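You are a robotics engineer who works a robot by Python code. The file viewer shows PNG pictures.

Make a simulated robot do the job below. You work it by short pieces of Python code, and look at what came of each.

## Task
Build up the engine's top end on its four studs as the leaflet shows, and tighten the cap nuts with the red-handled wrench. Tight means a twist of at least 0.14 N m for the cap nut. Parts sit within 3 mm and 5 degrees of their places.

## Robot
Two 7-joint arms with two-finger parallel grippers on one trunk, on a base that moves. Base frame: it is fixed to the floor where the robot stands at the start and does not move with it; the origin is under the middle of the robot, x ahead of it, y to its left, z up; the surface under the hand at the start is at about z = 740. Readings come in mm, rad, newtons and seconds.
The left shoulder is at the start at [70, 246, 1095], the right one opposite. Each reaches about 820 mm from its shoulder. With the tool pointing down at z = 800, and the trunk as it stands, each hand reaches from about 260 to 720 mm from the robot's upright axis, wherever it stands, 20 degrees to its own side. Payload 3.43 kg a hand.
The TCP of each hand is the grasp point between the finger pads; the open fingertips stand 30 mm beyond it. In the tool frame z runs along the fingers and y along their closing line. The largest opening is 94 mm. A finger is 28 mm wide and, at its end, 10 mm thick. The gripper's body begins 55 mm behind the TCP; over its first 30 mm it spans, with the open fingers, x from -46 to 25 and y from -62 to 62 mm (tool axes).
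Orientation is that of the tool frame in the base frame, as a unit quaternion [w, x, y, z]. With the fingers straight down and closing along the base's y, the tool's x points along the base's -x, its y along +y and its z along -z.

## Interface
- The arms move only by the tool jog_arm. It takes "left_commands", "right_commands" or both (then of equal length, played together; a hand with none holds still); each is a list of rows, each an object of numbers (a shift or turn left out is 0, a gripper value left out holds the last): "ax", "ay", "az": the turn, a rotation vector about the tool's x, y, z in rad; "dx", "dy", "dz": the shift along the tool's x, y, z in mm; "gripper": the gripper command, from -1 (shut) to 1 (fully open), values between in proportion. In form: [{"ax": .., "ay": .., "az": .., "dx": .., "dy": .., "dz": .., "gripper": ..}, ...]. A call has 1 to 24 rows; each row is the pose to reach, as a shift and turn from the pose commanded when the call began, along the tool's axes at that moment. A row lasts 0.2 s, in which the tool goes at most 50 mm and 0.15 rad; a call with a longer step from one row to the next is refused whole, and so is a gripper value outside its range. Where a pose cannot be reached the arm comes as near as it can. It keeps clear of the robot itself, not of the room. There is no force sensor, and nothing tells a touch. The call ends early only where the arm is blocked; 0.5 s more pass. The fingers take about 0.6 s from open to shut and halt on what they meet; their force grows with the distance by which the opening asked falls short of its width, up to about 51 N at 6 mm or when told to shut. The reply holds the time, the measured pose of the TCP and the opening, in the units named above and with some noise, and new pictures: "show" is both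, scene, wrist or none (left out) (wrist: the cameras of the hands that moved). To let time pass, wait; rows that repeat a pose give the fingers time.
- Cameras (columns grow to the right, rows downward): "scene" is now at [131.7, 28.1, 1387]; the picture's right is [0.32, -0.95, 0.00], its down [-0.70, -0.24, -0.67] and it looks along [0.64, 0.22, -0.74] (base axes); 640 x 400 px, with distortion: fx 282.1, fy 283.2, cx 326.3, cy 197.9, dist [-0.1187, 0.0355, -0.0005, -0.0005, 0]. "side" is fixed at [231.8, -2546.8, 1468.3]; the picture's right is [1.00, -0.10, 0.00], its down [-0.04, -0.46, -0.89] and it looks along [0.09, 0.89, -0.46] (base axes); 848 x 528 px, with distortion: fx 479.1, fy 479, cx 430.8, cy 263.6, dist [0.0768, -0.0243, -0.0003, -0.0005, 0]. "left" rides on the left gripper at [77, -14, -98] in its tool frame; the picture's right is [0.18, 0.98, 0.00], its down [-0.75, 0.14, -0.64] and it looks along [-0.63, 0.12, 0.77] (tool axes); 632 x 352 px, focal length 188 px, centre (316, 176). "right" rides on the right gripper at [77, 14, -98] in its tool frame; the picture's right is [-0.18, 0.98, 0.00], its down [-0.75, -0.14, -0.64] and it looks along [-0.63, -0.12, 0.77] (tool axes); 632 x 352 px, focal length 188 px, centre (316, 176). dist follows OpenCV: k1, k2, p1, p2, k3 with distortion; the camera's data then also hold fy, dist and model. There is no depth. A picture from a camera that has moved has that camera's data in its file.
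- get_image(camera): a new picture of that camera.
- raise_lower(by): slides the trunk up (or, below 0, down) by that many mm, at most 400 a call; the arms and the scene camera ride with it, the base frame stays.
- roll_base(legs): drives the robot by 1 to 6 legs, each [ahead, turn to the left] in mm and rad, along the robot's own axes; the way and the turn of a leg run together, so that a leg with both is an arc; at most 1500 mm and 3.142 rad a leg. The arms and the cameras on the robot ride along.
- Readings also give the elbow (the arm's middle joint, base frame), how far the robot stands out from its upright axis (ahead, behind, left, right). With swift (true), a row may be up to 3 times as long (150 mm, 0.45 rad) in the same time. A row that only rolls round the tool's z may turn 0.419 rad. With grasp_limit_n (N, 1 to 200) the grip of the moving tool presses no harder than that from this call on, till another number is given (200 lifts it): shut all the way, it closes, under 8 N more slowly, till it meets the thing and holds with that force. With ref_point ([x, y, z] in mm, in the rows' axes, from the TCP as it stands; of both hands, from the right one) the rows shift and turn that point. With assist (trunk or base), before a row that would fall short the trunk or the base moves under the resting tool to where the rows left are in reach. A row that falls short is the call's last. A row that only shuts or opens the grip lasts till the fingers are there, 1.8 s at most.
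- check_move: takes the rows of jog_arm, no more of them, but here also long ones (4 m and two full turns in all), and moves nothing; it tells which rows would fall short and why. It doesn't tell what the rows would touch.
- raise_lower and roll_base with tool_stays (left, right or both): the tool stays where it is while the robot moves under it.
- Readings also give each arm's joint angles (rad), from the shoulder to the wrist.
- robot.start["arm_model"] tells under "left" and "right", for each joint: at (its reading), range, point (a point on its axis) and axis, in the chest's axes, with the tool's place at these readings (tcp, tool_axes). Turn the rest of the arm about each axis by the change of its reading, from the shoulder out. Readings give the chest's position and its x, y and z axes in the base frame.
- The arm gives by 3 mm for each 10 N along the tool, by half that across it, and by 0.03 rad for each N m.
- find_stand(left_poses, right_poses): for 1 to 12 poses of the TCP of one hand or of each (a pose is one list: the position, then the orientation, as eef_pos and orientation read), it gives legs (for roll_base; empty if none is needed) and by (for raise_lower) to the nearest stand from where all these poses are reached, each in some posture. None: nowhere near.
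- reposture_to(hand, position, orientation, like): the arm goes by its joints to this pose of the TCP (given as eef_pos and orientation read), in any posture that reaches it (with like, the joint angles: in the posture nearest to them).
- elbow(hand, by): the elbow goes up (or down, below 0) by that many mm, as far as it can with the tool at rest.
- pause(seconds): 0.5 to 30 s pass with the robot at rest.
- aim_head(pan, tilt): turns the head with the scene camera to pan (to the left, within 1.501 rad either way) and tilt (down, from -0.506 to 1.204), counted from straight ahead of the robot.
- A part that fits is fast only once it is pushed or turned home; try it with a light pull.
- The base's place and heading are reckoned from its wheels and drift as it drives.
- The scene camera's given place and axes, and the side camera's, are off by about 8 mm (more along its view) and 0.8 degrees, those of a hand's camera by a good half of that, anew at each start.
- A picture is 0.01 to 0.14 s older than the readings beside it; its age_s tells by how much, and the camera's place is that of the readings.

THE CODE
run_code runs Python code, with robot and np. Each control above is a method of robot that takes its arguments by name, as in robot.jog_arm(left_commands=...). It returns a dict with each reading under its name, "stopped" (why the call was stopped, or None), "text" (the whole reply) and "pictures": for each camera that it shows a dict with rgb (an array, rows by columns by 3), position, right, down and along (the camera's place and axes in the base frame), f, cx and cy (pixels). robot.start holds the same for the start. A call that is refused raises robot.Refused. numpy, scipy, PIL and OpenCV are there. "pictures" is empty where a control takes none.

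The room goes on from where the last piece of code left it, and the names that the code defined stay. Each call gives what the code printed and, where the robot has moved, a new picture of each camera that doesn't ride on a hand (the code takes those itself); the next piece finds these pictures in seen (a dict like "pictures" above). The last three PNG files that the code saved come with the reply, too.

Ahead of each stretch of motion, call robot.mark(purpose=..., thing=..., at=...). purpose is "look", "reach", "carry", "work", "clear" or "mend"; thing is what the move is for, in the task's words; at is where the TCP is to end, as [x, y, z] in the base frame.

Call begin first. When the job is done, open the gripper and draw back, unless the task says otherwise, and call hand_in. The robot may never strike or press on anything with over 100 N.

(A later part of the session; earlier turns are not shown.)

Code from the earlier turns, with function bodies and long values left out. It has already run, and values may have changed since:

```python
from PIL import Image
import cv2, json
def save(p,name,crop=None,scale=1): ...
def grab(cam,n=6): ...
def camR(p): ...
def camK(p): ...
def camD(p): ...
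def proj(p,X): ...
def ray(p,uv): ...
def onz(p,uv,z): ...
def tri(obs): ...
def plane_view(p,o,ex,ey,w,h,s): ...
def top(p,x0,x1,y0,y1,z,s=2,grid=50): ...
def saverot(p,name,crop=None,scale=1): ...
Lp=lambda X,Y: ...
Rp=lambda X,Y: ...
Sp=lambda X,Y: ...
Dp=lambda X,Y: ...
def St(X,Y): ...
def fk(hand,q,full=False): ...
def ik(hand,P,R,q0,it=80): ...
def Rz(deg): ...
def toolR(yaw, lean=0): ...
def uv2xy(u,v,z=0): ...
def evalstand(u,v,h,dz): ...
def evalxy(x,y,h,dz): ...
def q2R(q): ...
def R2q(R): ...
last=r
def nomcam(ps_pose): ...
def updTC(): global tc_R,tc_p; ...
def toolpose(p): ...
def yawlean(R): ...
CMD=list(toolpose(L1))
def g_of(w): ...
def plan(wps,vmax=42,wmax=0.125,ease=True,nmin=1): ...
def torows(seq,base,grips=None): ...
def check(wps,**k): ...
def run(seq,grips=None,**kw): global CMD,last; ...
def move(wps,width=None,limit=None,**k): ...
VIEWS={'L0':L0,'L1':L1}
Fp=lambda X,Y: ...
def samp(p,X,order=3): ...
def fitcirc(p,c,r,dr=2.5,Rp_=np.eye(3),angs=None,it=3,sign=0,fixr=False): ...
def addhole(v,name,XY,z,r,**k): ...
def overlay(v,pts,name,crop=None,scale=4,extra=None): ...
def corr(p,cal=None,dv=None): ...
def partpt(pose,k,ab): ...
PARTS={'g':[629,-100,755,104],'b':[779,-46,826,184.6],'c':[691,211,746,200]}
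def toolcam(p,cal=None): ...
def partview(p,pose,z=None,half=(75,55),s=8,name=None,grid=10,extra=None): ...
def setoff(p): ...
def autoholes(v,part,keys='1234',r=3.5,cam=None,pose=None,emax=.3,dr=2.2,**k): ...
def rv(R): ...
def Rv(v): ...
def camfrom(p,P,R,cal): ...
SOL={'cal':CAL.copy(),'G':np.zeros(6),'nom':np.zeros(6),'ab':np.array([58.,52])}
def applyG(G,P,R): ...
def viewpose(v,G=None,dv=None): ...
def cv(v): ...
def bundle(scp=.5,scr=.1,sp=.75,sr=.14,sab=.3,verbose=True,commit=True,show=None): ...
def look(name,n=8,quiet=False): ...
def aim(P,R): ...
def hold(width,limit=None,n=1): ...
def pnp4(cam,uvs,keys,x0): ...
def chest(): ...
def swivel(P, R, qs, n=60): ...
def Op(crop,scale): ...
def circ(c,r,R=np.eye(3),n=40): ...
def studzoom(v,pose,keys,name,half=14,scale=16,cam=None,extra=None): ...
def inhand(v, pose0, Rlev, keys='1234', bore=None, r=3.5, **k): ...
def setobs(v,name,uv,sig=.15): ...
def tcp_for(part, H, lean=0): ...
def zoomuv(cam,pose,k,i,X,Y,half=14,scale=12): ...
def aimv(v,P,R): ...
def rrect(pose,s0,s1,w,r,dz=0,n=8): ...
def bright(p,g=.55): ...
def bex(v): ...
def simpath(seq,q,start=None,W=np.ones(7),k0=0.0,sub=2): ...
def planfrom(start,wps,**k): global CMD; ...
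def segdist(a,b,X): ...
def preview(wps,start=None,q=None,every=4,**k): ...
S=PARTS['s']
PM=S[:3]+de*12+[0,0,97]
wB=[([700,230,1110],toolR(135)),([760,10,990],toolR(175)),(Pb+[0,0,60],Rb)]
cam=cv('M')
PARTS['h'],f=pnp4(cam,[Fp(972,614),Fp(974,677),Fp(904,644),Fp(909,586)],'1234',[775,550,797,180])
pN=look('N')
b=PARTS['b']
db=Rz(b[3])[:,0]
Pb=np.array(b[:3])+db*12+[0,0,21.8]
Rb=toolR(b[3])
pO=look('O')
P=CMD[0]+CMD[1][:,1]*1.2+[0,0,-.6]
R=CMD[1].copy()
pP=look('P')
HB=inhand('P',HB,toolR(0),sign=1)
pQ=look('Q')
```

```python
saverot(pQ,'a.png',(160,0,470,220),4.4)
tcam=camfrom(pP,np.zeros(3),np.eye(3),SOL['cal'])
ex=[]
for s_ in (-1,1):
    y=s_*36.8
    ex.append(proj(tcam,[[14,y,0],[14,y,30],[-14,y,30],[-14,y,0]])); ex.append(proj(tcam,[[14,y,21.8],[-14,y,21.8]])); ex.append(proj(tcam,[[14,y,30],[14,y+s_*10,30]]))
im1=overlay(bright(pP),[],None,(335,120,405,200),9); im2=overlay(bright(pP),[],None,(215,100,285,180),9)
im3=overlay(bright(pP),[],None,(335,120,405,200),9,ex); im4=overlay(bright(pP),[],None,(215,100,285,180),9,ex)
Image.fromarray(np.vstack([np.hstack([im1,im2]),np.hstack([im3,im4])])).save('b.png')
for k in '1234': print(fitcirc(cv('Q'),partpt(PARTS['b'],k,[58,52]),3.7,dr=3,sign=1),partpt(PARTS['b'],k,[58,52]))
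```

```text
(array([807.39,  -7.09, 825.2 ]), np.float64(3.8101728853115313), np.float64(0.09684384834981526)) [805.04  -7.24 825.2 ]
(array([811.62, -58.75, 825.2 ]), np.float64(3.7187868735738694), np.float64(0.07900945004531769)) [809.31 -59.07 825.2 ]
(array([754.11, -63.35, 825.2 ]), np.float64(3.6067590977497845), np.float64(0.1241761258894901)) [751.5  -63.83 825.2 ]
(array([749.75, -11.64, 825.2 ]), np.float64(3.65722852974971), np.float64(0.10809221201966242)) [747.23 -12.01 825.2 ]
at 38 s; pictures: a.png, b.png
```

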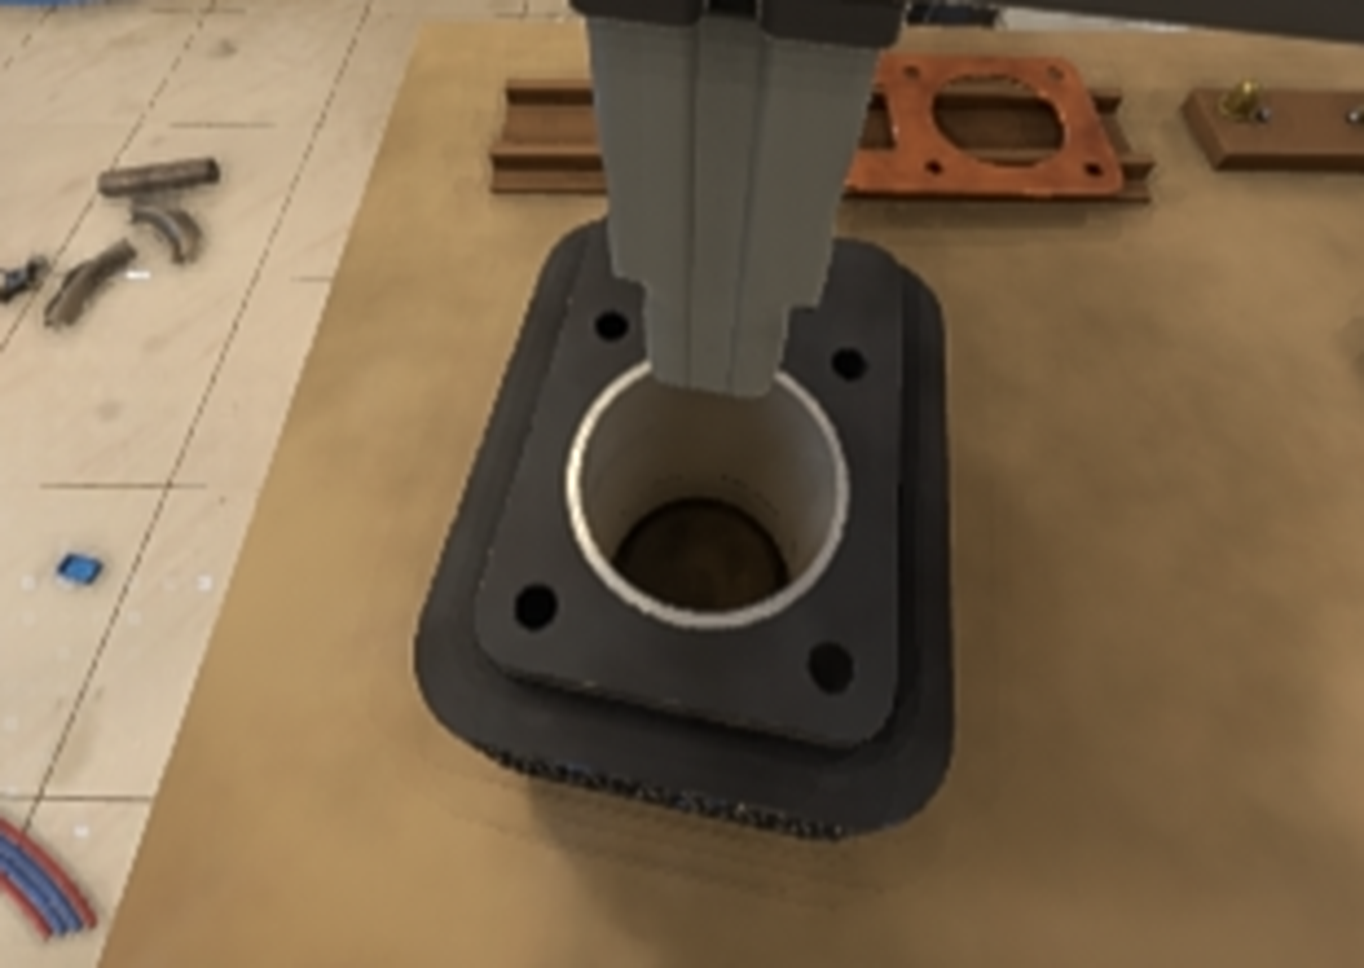

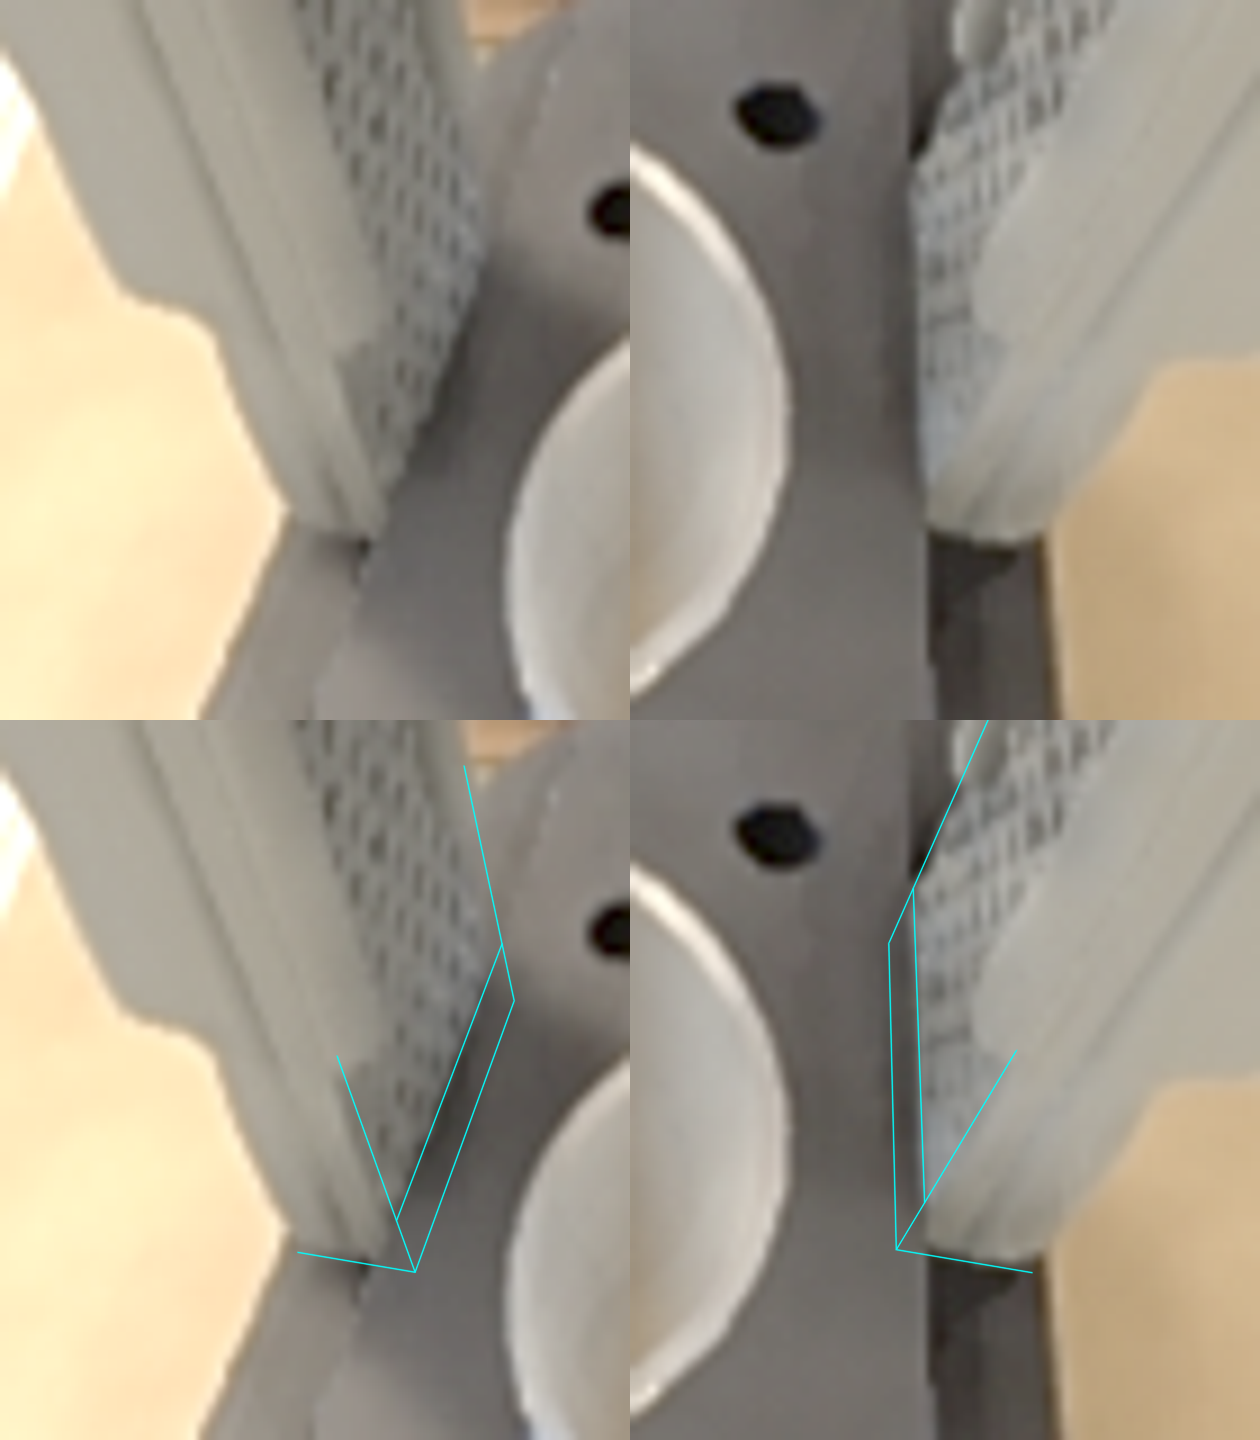

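```python
def toolplane(p,o,ex,ey,w,h,s=10,lab=None):
    tcam=camfrom(p,np.zeros(3),np.eye(3),SOL['cal']); im=plane_view(bright(tcam,.7),o,ex,ey,w,h,s).copy()
    o=np.array(o,float); ex=np.array(ex,float); ey=np.array(ey,float)
    for a in range(0,w,5):
        for c in range(0,h,5): cv2.circle(im,(a*s,c*s),1,(255,0,0),-1)
        if a%10==0: cv2.putText(im,'%d'%((o+ex*a)@np.abs(ex)),(a*s-8,12),0,.4,(255,255,0),1)
    for c in range(0,h,5): cv2.putText(im,'%d'%((o+ey*c)@np.abs(ey)),(2,c*s+4),0,.4,(255,255,0),1)
    return im
a1=toolplane(pQ,[14,30,-40],[0,-1,0],[0,0,1],60,80)
Image.fromarray(a1).save('a.png')
pA=VIEWS['A']
a2=toolplane(pA,[30,47.1,-40],[-1,0,0],[0,0,1],60,80); a3=toolplane(pA,[30,-47.1,-40],[-1,0,0],[0,0,1],60,80)
Image.fromarray(np.hstack([a2,a3])).save('b.png')
a2=toolplane(pA,[14,80,-40],[0,-1,0],[0,0,1],50,80); a3=toolplane(pA,[14,-30,-40],[0,-1,0],[0,0,1],50,80)
Image.fromarray(np.hstack([a2,a3])).save('c.png')
```

```text
at 38 s; pictures: a.png, b.png, c.png
```

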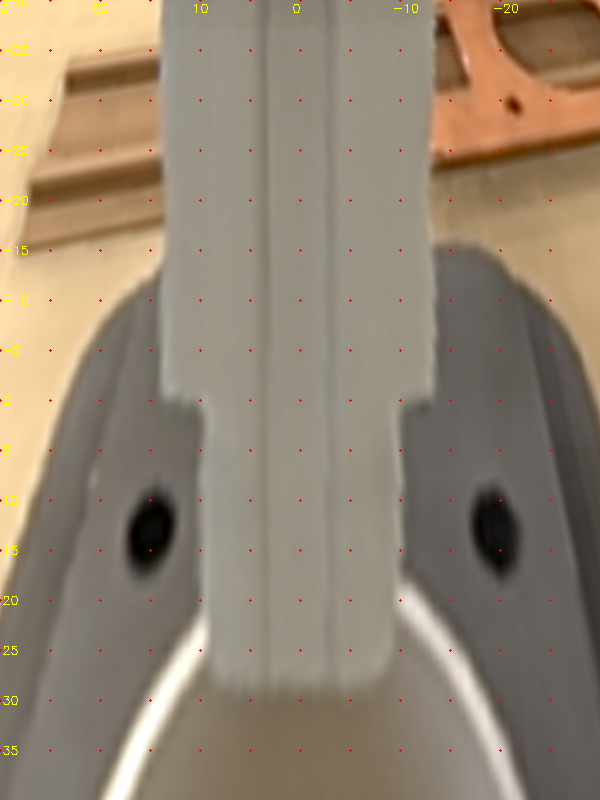

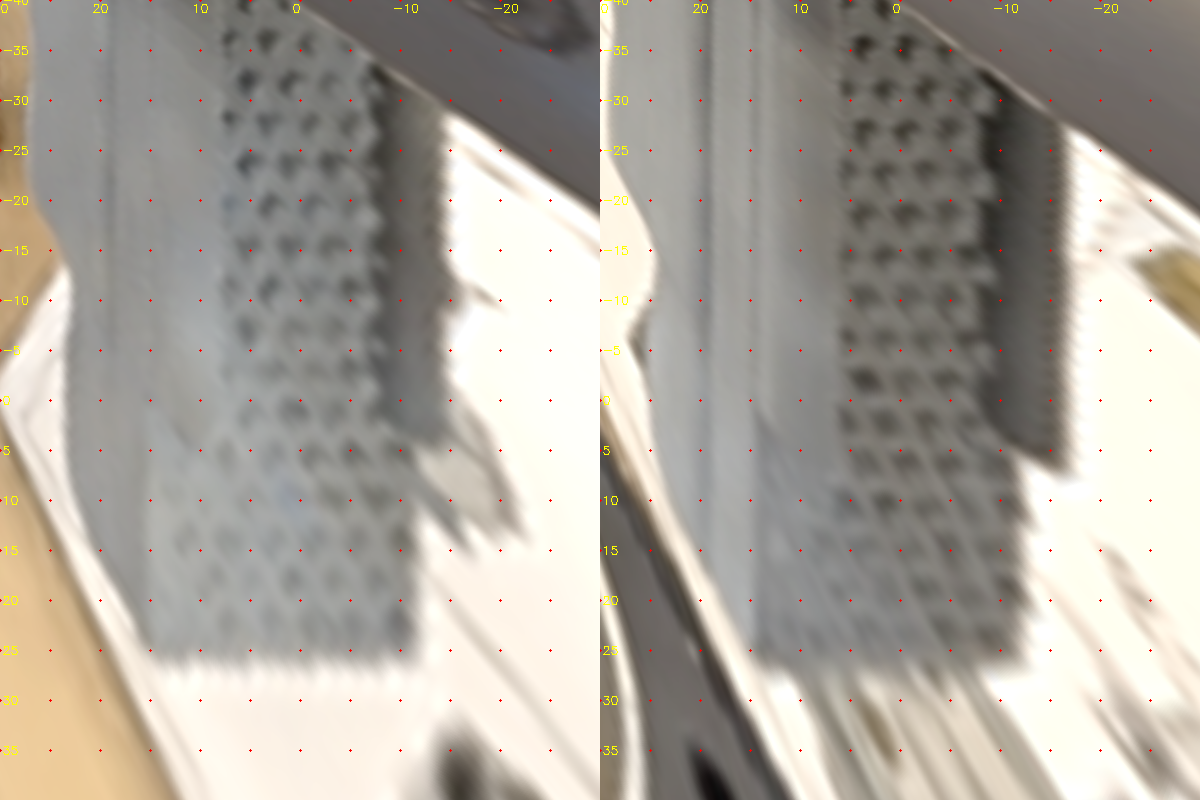

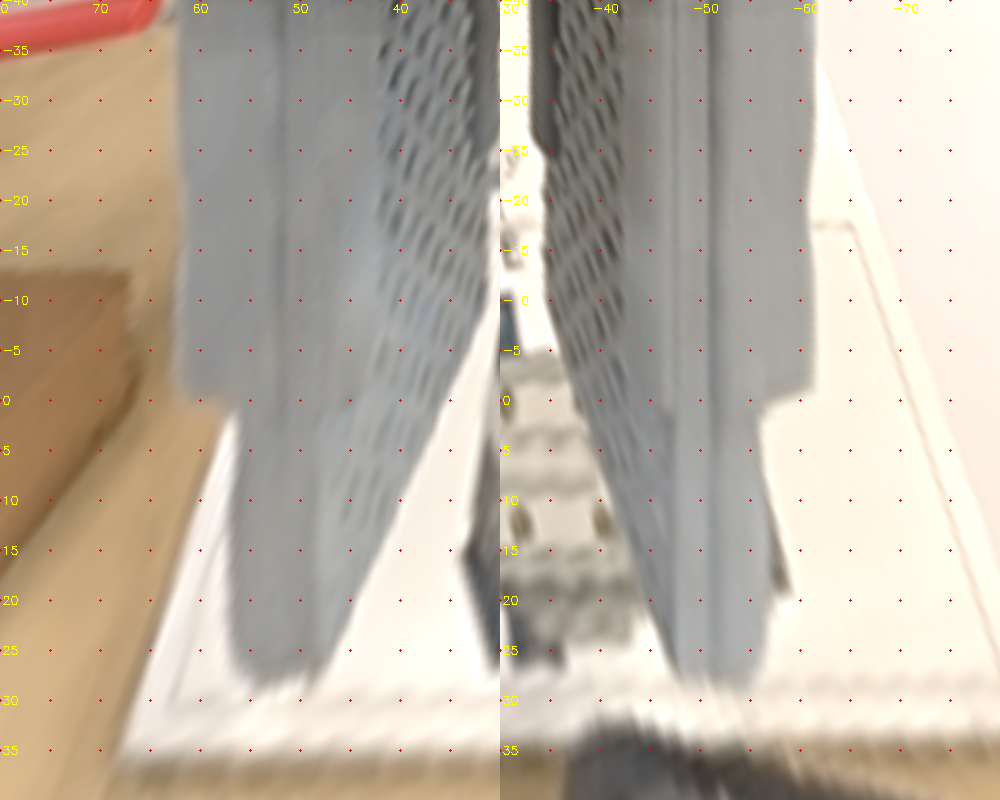

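```python
autoholes('Q','b',sign=1,dr=3); s=bundle(scp=.7,show=['N','O','Q'])
b=PARTS['b']; db=Rz(b[3])[:,0]
Pw=np.array(b[:3])+db*30.6; Rw=toolR(b[3]+90)
robot.mark(purpose='mend',thing='cylinder barrel',at=(Pw+[0,0,8.5]).tolist())
move([aimv('Q',Pw+[0,0,36],Rw)],width=26,wmax=.14)
pR=look('R')
saverot(pR,'a.png',(160,0,470,220),4.4)
HW=inhand('R',[0,30.6,-36,-90],toolR(0),sign=1)
```

```text
Q b1 [807.4  -7.1 825.2] r 3.80 e 0.10 
Q b2 [811.61 -58.75 825.2 ] r 3.73 e 0.07 
Q b3 [754.11 -63.35 825.2 ] r 3.61 e 0.12 
Q b4 [749.75 -11.64 825.2 ] r 3.66 e 0.11 
cost 108.8 n 338 cal [-4.77  7.86  7.22 -0.32  0.13 -0.23  0.26] +- [0.38 0.36 0.63 0.06 0.08 0.06 0.26] 
 G [ 1.29 -0.43 -0.25  0.09 -0.02 -0.04] nom [-0.65 -0.32  1.12 -0.07  0.1  -0.01] ab [58.01 52.01]
  b [778.49 -35.34 824.58 184.74] +- [0.28 0.27 0.58 0.09]
  c [692.26 214.56 751.9  200.47] +- [0.34 0.33 0.66 0.15]
  g [ 622.94 -100.25  756.18  103.85] +- [0.34 0.33 0.62 0.11]
  h [776.48 555.84 795.76 179.7 ] +- [0.65 0.57 0.97 0.18]
  s [ 582.21  461.73 1036.24  103.84] +- [0.33 0.39 0.57 0.11]
  N [-0.54 -1.17 -0.42  0.06  0.01  0.02] px/sig [0.  0.5 0.8 0.6 0.2] rd [ 0.2 -0.7  0.5] cam [-1.9  0.4 -0.1]
  O [-0.32  0.11 -0.31  0.1   0.01 -0.09] px/sig [0.6 0.5 0.2 0.7] rd [-0.4 -0.7  0.5] cam [-0.6  1.1 -0.2]
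  Q [-0.91 -0.34  0.42 -0.    0.16  0.  ] px/sig [0.9 0.3 0.7 1.1] rd [ 1.5  0.1 -0.1] cam [ 2.1  0.  -0.7]
R t 40.7 TCP [749.07 -40.18 858.65] yaw/lean/roll [-85.41   0.05  -0.21] | meas-cmd [ 1.33 -3.02 -2.07] [ 0.11  0.36 -0.18] | read-cam [-0.07  0.88  2.45] w 26.2
   q [0.873, 0.555, 2.147, 1.58, 0.265, 2.114, 2.037] elbow [577.9, 250.2, 1018.4] chest [201.4, -29.0, 1174.5] base [202.7, -30.2, -0.3]
   1 [-26.21  60.87 -35.71] r 3.80 e 0.13
   2 [ 25.73  60.48 -35.71] r 3.50 e 0.09
   3 [ 25.62   2.51 -35.71] r 3.67 e 0.09
   4 [-26.27   2.79 -35.71] r 3.80 e 0.08
R in hand [ -0.28  31.68 -35.69 -90.2 ] res [-0.14  0.03  0.09  0.11  0.09  0.03 -0.   -0.14]
at 41 s; pictures: scene, side, a.png
```

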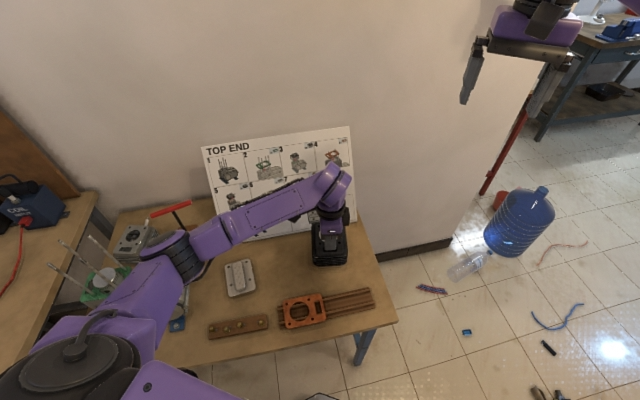

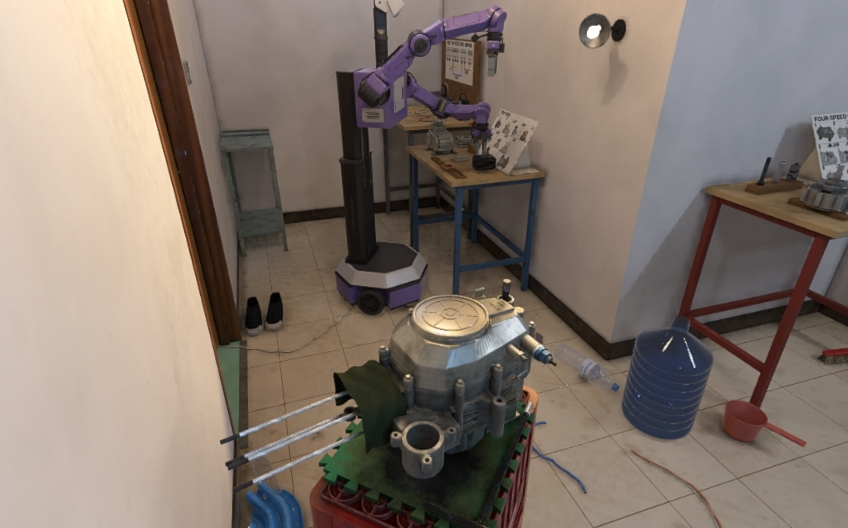

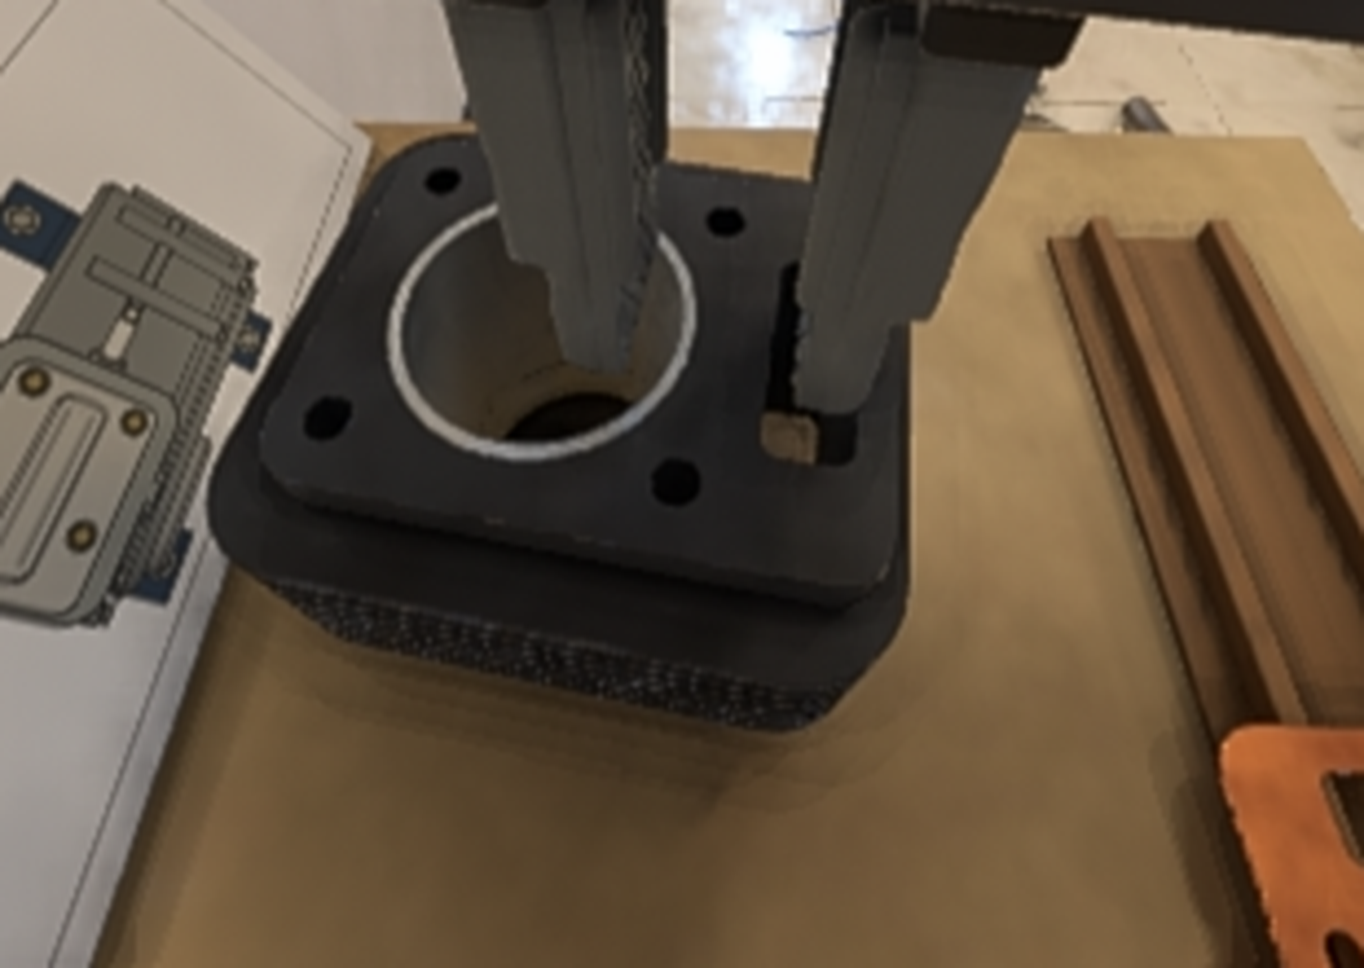

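```python
R=CMD[1].copy(); P=CMD[0]+R[:,1]*.9
move([(P+[0,0,-12.5],R)],vmax=6)
pS=look('S'); H1=inhand('S',HW+[0,-.9,12.5,0],toolR(0),keys='123',sign=1)
if H1[2]>-24.6:
    move([(P+[0,0,-27.2],R)],vmax=7)
    pT=look('T'); H2=inhand('T',H1+[0,0,14.7,0],toolR(0),keys='123',sign=1)
    saverot(pT,'a.png',(160,0,470,220),4.4)
else: saverot(pS,'a.png',(160,0,470,220),4.4)
```

```text
S t 42.1 TCP [748.27 -38.11 846.87] yaw/lean/roll [-85.53  -0.02  -0.06] | meas-cmd [-0.37 -1.03 -1.35] [ 0.06  0.2  -0.3 ] | read-cam [ 2.93  0.11 -0.17] w 26.2
   q [0.852, 0.548, 2.147, 1.557, 0.264, 2.08, 2.039] elbow [578.2, 248.8, 1017.1] chest [201.3, -28.9, 1174.5] base [202.7, -30.2, -0.3]
   1 [-25.32  58.84 -23.01] r 3.70 e 0.12
   2 [ 26.66  58.7  -23.01] r 3.60 e 0.11
   3 [ 26.59   0.74 -23.01] r 3.69 e 0.09
S in hand [  0.62  29.78 -23.01 -90.11] res [-0.01  0.    0.02  0.02 -0.01 -0.02]
T t 43.2 TCP [749.77 -39.23 832.08] yaw/lean/roll [-85.6   -0.06  -0.24] | meas-cmd [ 1.13 -2.15 -1.44] [ 0.01  0.38 -0.37] | read-cam [1.63 1.83 0.62] w 26.2
   q [0.827, 0.538, 2.149, 1.534, 0.26, 2.042, 2.046] elbow [571.9, 244.9, 1008.9] chest [201.4, -28.9, 1174.5] base [202.7, -30.2, -0.3]
   1 [-25.11  58.59  -8.25] r 3.80 e 0.07
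   2 [26.69 58.35 -8.25] r 3.59 e 0.11
   3 [26.81  0.41 -8.25] r 3.73 e 0.08
T in hand [  0.79  29.49  -8.25 -90.12] res [-0.05 -0.06  0.02  0.15  0.04 -0.07]
at 43 s; pictures: scene, side, a.png
```

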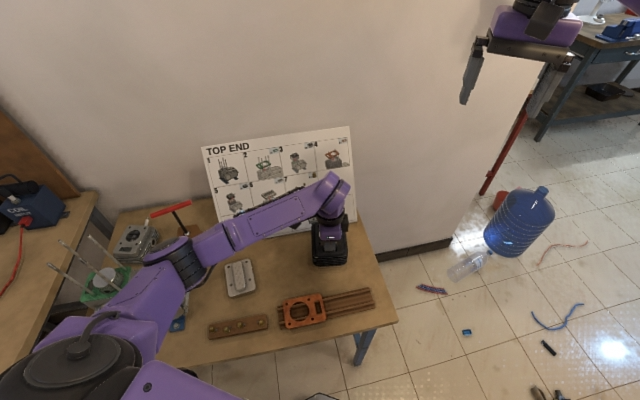

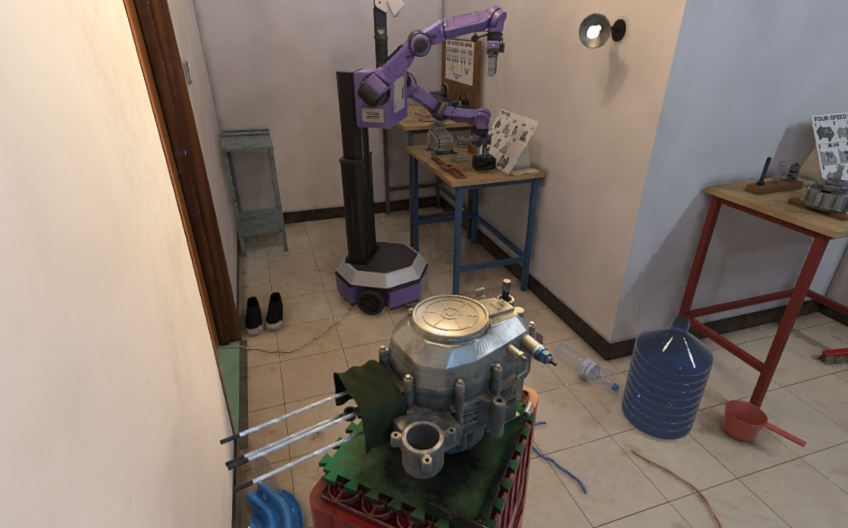

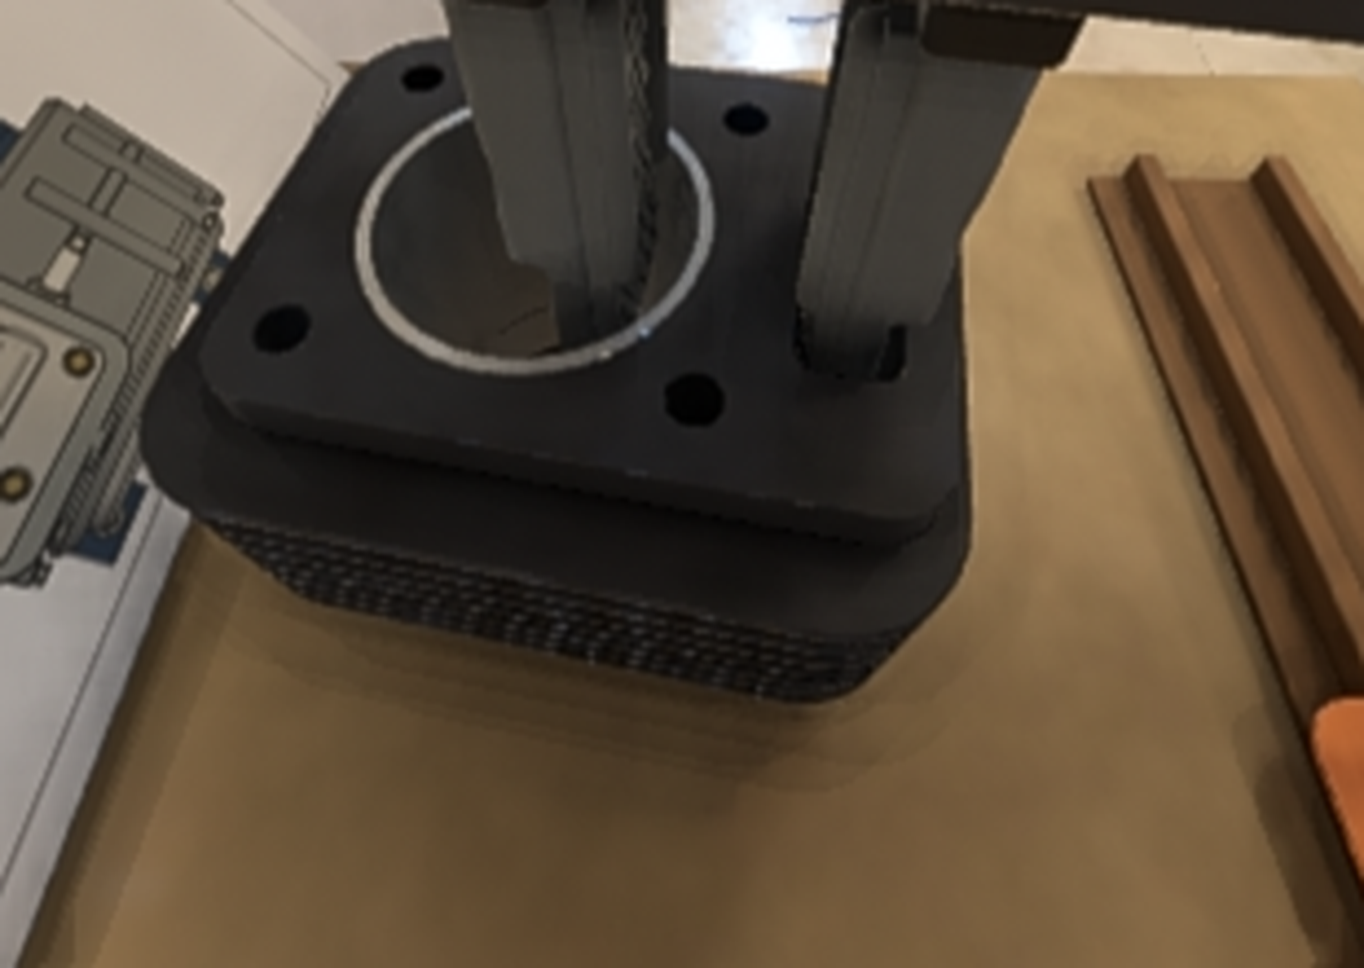

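```python
R=CMD[1].copy(); P=CMD[0]-R[:,1]*1.0+R[:,0]*-.4
run([(P,R),(P,R),(P,R)],[-1,-1,-1]); print(last['left_width'])
pU=look('U'); H3=inhand('U',H2,toolR(0),keys='123',sign=1)
move([(P+[0,0,11],R)],vmax=5)
pV=look('V'); saverot(pV,'a.png',(160,0,470,220),4.4)
H4=inhand('V',H3,toolR(0),keys='123',sign=1)
```

```text
19.2
U t 43.9 TCP [749.02 -39.7  831.81] yaw/lean/roll [-85.6    0.01  -0.15] | meas-cmd [ 1.34 -2.13 -1.71] [ 0.08  0.3  -0.37] | read-cam [1.28 1.7  1.19] w 19.2
   q [0.826, 0.539, 2.149, 1.539, 0.258, 2.044, 2.047] elbow [572.8, 245.5, 1007.8] chest [201.6, -29.0, 1174.5] base [202.7, -30.2, -0.3]
   1 [-25.71  59.95  -7.97] r 3.74 e 0.13
   2 [26.18 60.21 -7.97] r 3.63 e 0.12
   3 [26.63  2.19 -7.97] r 3.75 e 0.10
U in hand [  0.42  31.07  -7.96 -89.67] res [-0.01 -0.04 -0.02  0.08  0.04 -0.02]
V t 45.3 TCP [748.72 -39.14 840.34] yaw/lean/roll [-85.49   0.16  -0.45] | meas-cmd [ 1.04 -1.58 -4.19] [ 0.21  0.61 -0.26] | read-cam [1.28 1.04 1.86] w 19.2
   q [0.845, 0.546, 2.145, 1.553, 0.267, 2.068, 2.044] elbow [576.5, 247.3, 1016.9] chest [202.9, -29.8, 1174.9] base [202.7, -30.2, -0.3]
   1 [-25.74  59.93  -8.  ] r 3.75 e 0.15
   2 [26.14 60.19 -8.  ] r 3.62 e 0.14
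   3 [26.63  2.21 -8.  ] r 3.78 e 0.10
V in hand [  0.42  31.07  -8.   -89.65] res [-0.02 -0.04 -0.01  0.09  0.03 -0.03]
at 45 s; pictures: scene, side, a.png
```

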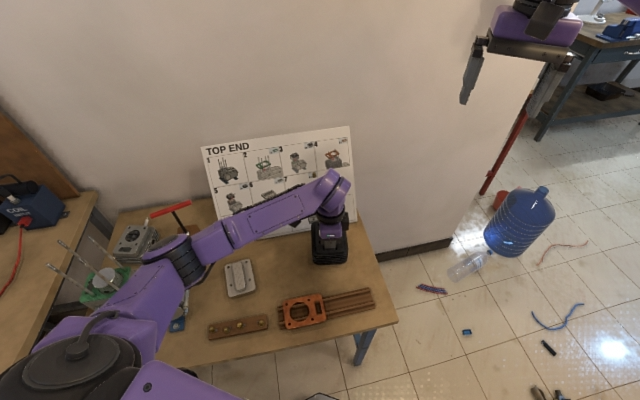

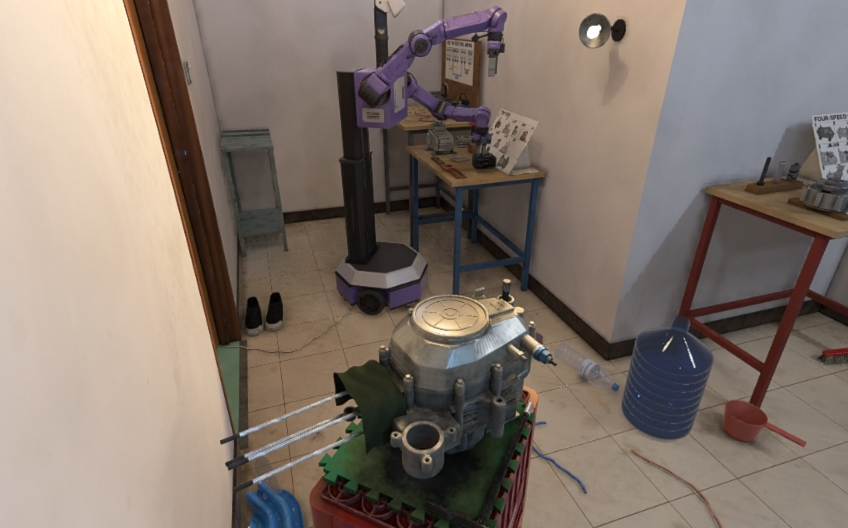

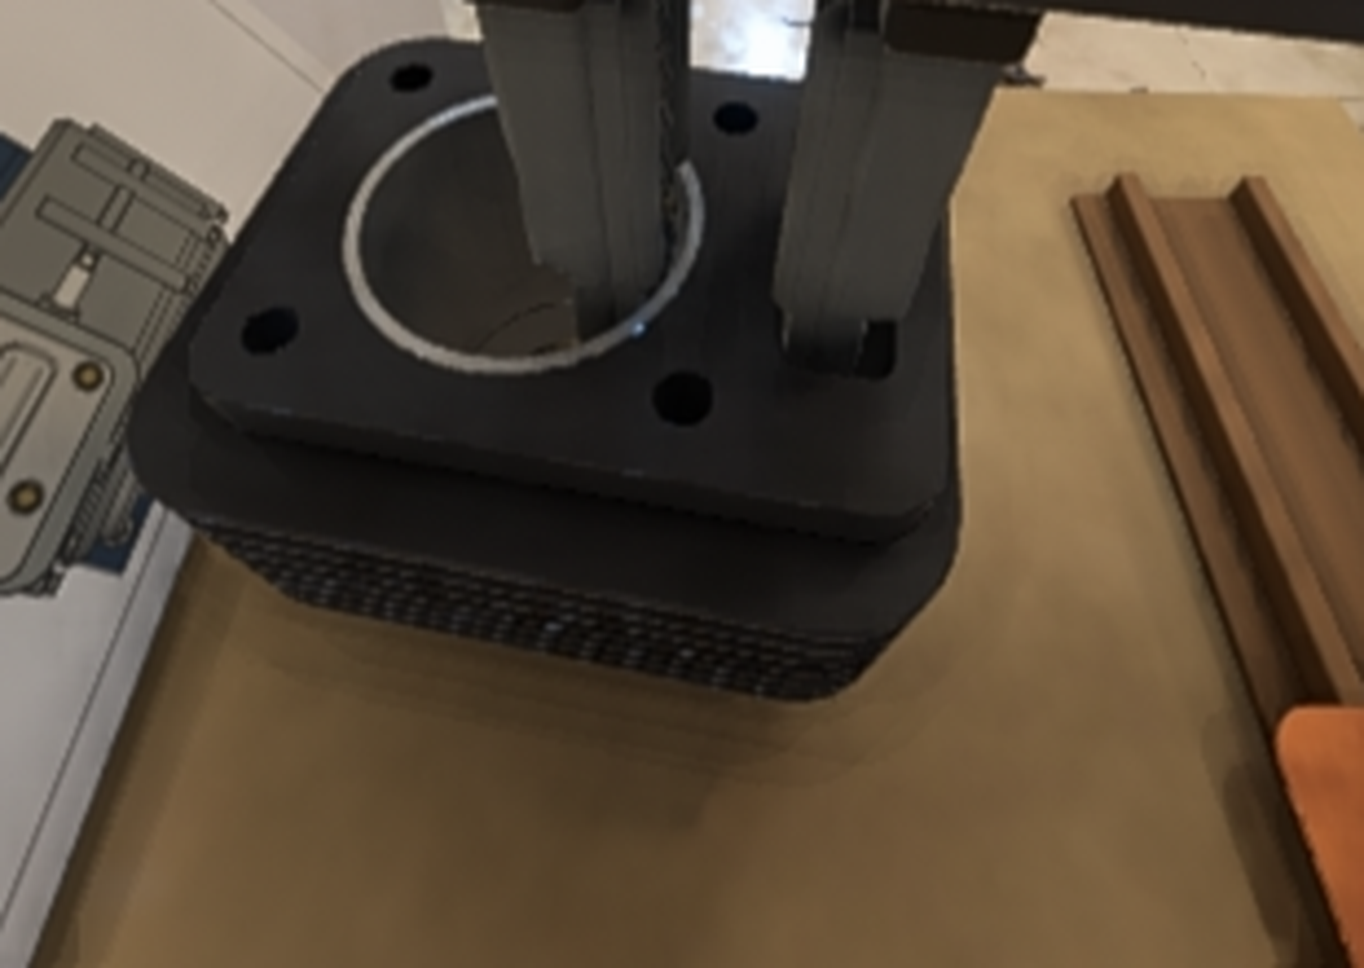

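```python
S=PARTS['s']; de=Rz(S[3])[:,0]; le=Rz(S[3])[:,1]; HB=H4.copy()
Pv,Rv_=tcp_for(S+np.r_[-de*115+[0,0,96],0],HB); Pi,_=tcp_for(S+[0,0,74,0],HB)
wC=[(CMD[0]+[0,0,70],CMD[1]),([730,60,1040],toolR(255)),([660,250,1125],toolR(215)),(Pv,Rv_)]
e1,q1=preview(wC,every=3)
e2,q2=preview([(Pi+[0,0,22],Rv_),(Pi,Rv_),(Pi-[0,0,130],Rv_)],e1,q1,every=3)
o=swivel(CMD[0],CMD[1],last['left_joint angles'])
for a in o[::2]: print('   ',a[0],a[1],'%.2f'%a[2])
```

```text
rows 16 min arm-axis to studs 121 min margin 0.36 max err 0.0 max dq 0.22
    2 [747. -30. 944.] [1.05 0.63 2.12 1.69 0.33 2.29 1.94] [ 599.  263. 1063.] 170
    5 [ 731.   56. 1037.] [1.22 0.94 2.14 1.9  0.52 2.44 1.57] [ 583.  340. 1123.] 125
    8 [ 701.  149. 1092.] [1.33 1.28 2.16 2.05 0.71 2.48 1.07] [ 526.  411. 1165.] 135
    11 [ 659.  253. 1126.] [1.4  1.67 2.18 2.14 0.85 2.49 0.45] [ 428.  463. 1192.] 198
    14 [ 611.  363. 1140.] [ 1.37  2.07  2.19  2.12  0.97  2.43 -0.21] [ 315.  472. 1215.] 258
    15 [ 603.  380. 1140.] [ 1.37  2.12  2.19  2.11  0.98  2.41 -0.31] [ 299.  469. 1218.] 264
rows 9 min arm-axis to studs 141 min margin 0.24 max err 0.0 max dq 0.14
    2 [ 577.  484. 1140.] [ 1.32  2.28  2.12  1.91  0.98  2.34 -0.62] [ 258.  457. 1232.] 276
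    5 [ 575.  492. 1070.] [ 1.49  2.31  1.85  1.98  0.95  2.18 -0.54] [ 247.  459. 1197.] 216
    8 [575. 492. 988.] [ 1.62  2.33  1.56  2.01  0.91  1.97 -0.42] [ 242.  458. 1166.] 141
    [ 2.13 -0.11  0.16  1.58  2.83  0.64  2.09] [ 578.68   73.56 1303.05] 0.03
    [2.09 0.08 0.33 1.58 2.37 0.71 2.36] [ 600.18  119.27 1292.7 ] 0.48
    [1.99 0.28 0.54 1.58 1.93 0.88 2.54] [ 618.25  169.1  1265.94] 0.46
    [1.82 0.47 0.82 1.58 1.53 1.12 2.58] [ 627.99  214.88 1221.54] 0.42
    [1.59 0.61 1.15 1.58 1.2  1.37 2.53] [ 626.68  246.39 1167.87] 0.47
    [1.33 0.66 1.49 1.58 0.89 1.61 2.42] [ 616.21  261.73 1113.34] 0.58
    [1.07 0.64 1.84 1.58 0.59 1.84 2.26] [ 598.72  262.74 1061.22] 0.73
    [0.84 0.56 2.15 1.58 0.26 2.07 2.06] [ 575.53  250.56 1013.51] 0.42
    [ 0.66  0.42  2.41  1.58 -0.1   2.29  1.8 ] [548.43 226.41 973.5 ] 0.16
at 45 s; pictures: none, as the robot has not moved
```

```python
robot.mark(purpose='carry',thing='cylinder barrel',at=(Pi-[0,0,130]).tolist())
move([wC[0]]+[aim(*w) for w in wC[1:]],vmax=36,wmax=.11)
pW=look('W'); H5=inhand('W',HB,toolR(0),keys='123',sign=1)
saverot(pW,'a.png',None,2.2)
studzoom('W',S,'1234','b.png',half=14,scale=12)
```

```text
W t 49.9 TCP [ 601.74  382.89 1137.02] yaw/lean/roll [-166.65    0.1    -0.05] | meas-cmd [ 0.19  1.8  -3.2 ] [ 0.15 -0.1  -0.18] | read-cam [ 2.46 -1.99  0.78] w 19.2
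   q [1.398, 2.107, 2.168, 2.112, 0.946, 2.443, -0.323] elbow [303.2, 470.5, 1208.1] chest [202.8, -27.6, 1173.5] base [202.7, -30.2, -0.3]
   1 [-25.61  60.24  -8.2 ] r 3.84 e 0.10
   2 [26.36 60.44 -8.2 ] r 3.69 e 0.11
   3 [26.52  2.36 -8.2 ] r 3.65 e 0.14
W in hand [  0.46  31.31  -8.2  -89.83] res [ 0.02 -0.03 -0.06  0.01  0.03  0.03]
at 50 s; pictures: scene, side, a.png, b.png
```

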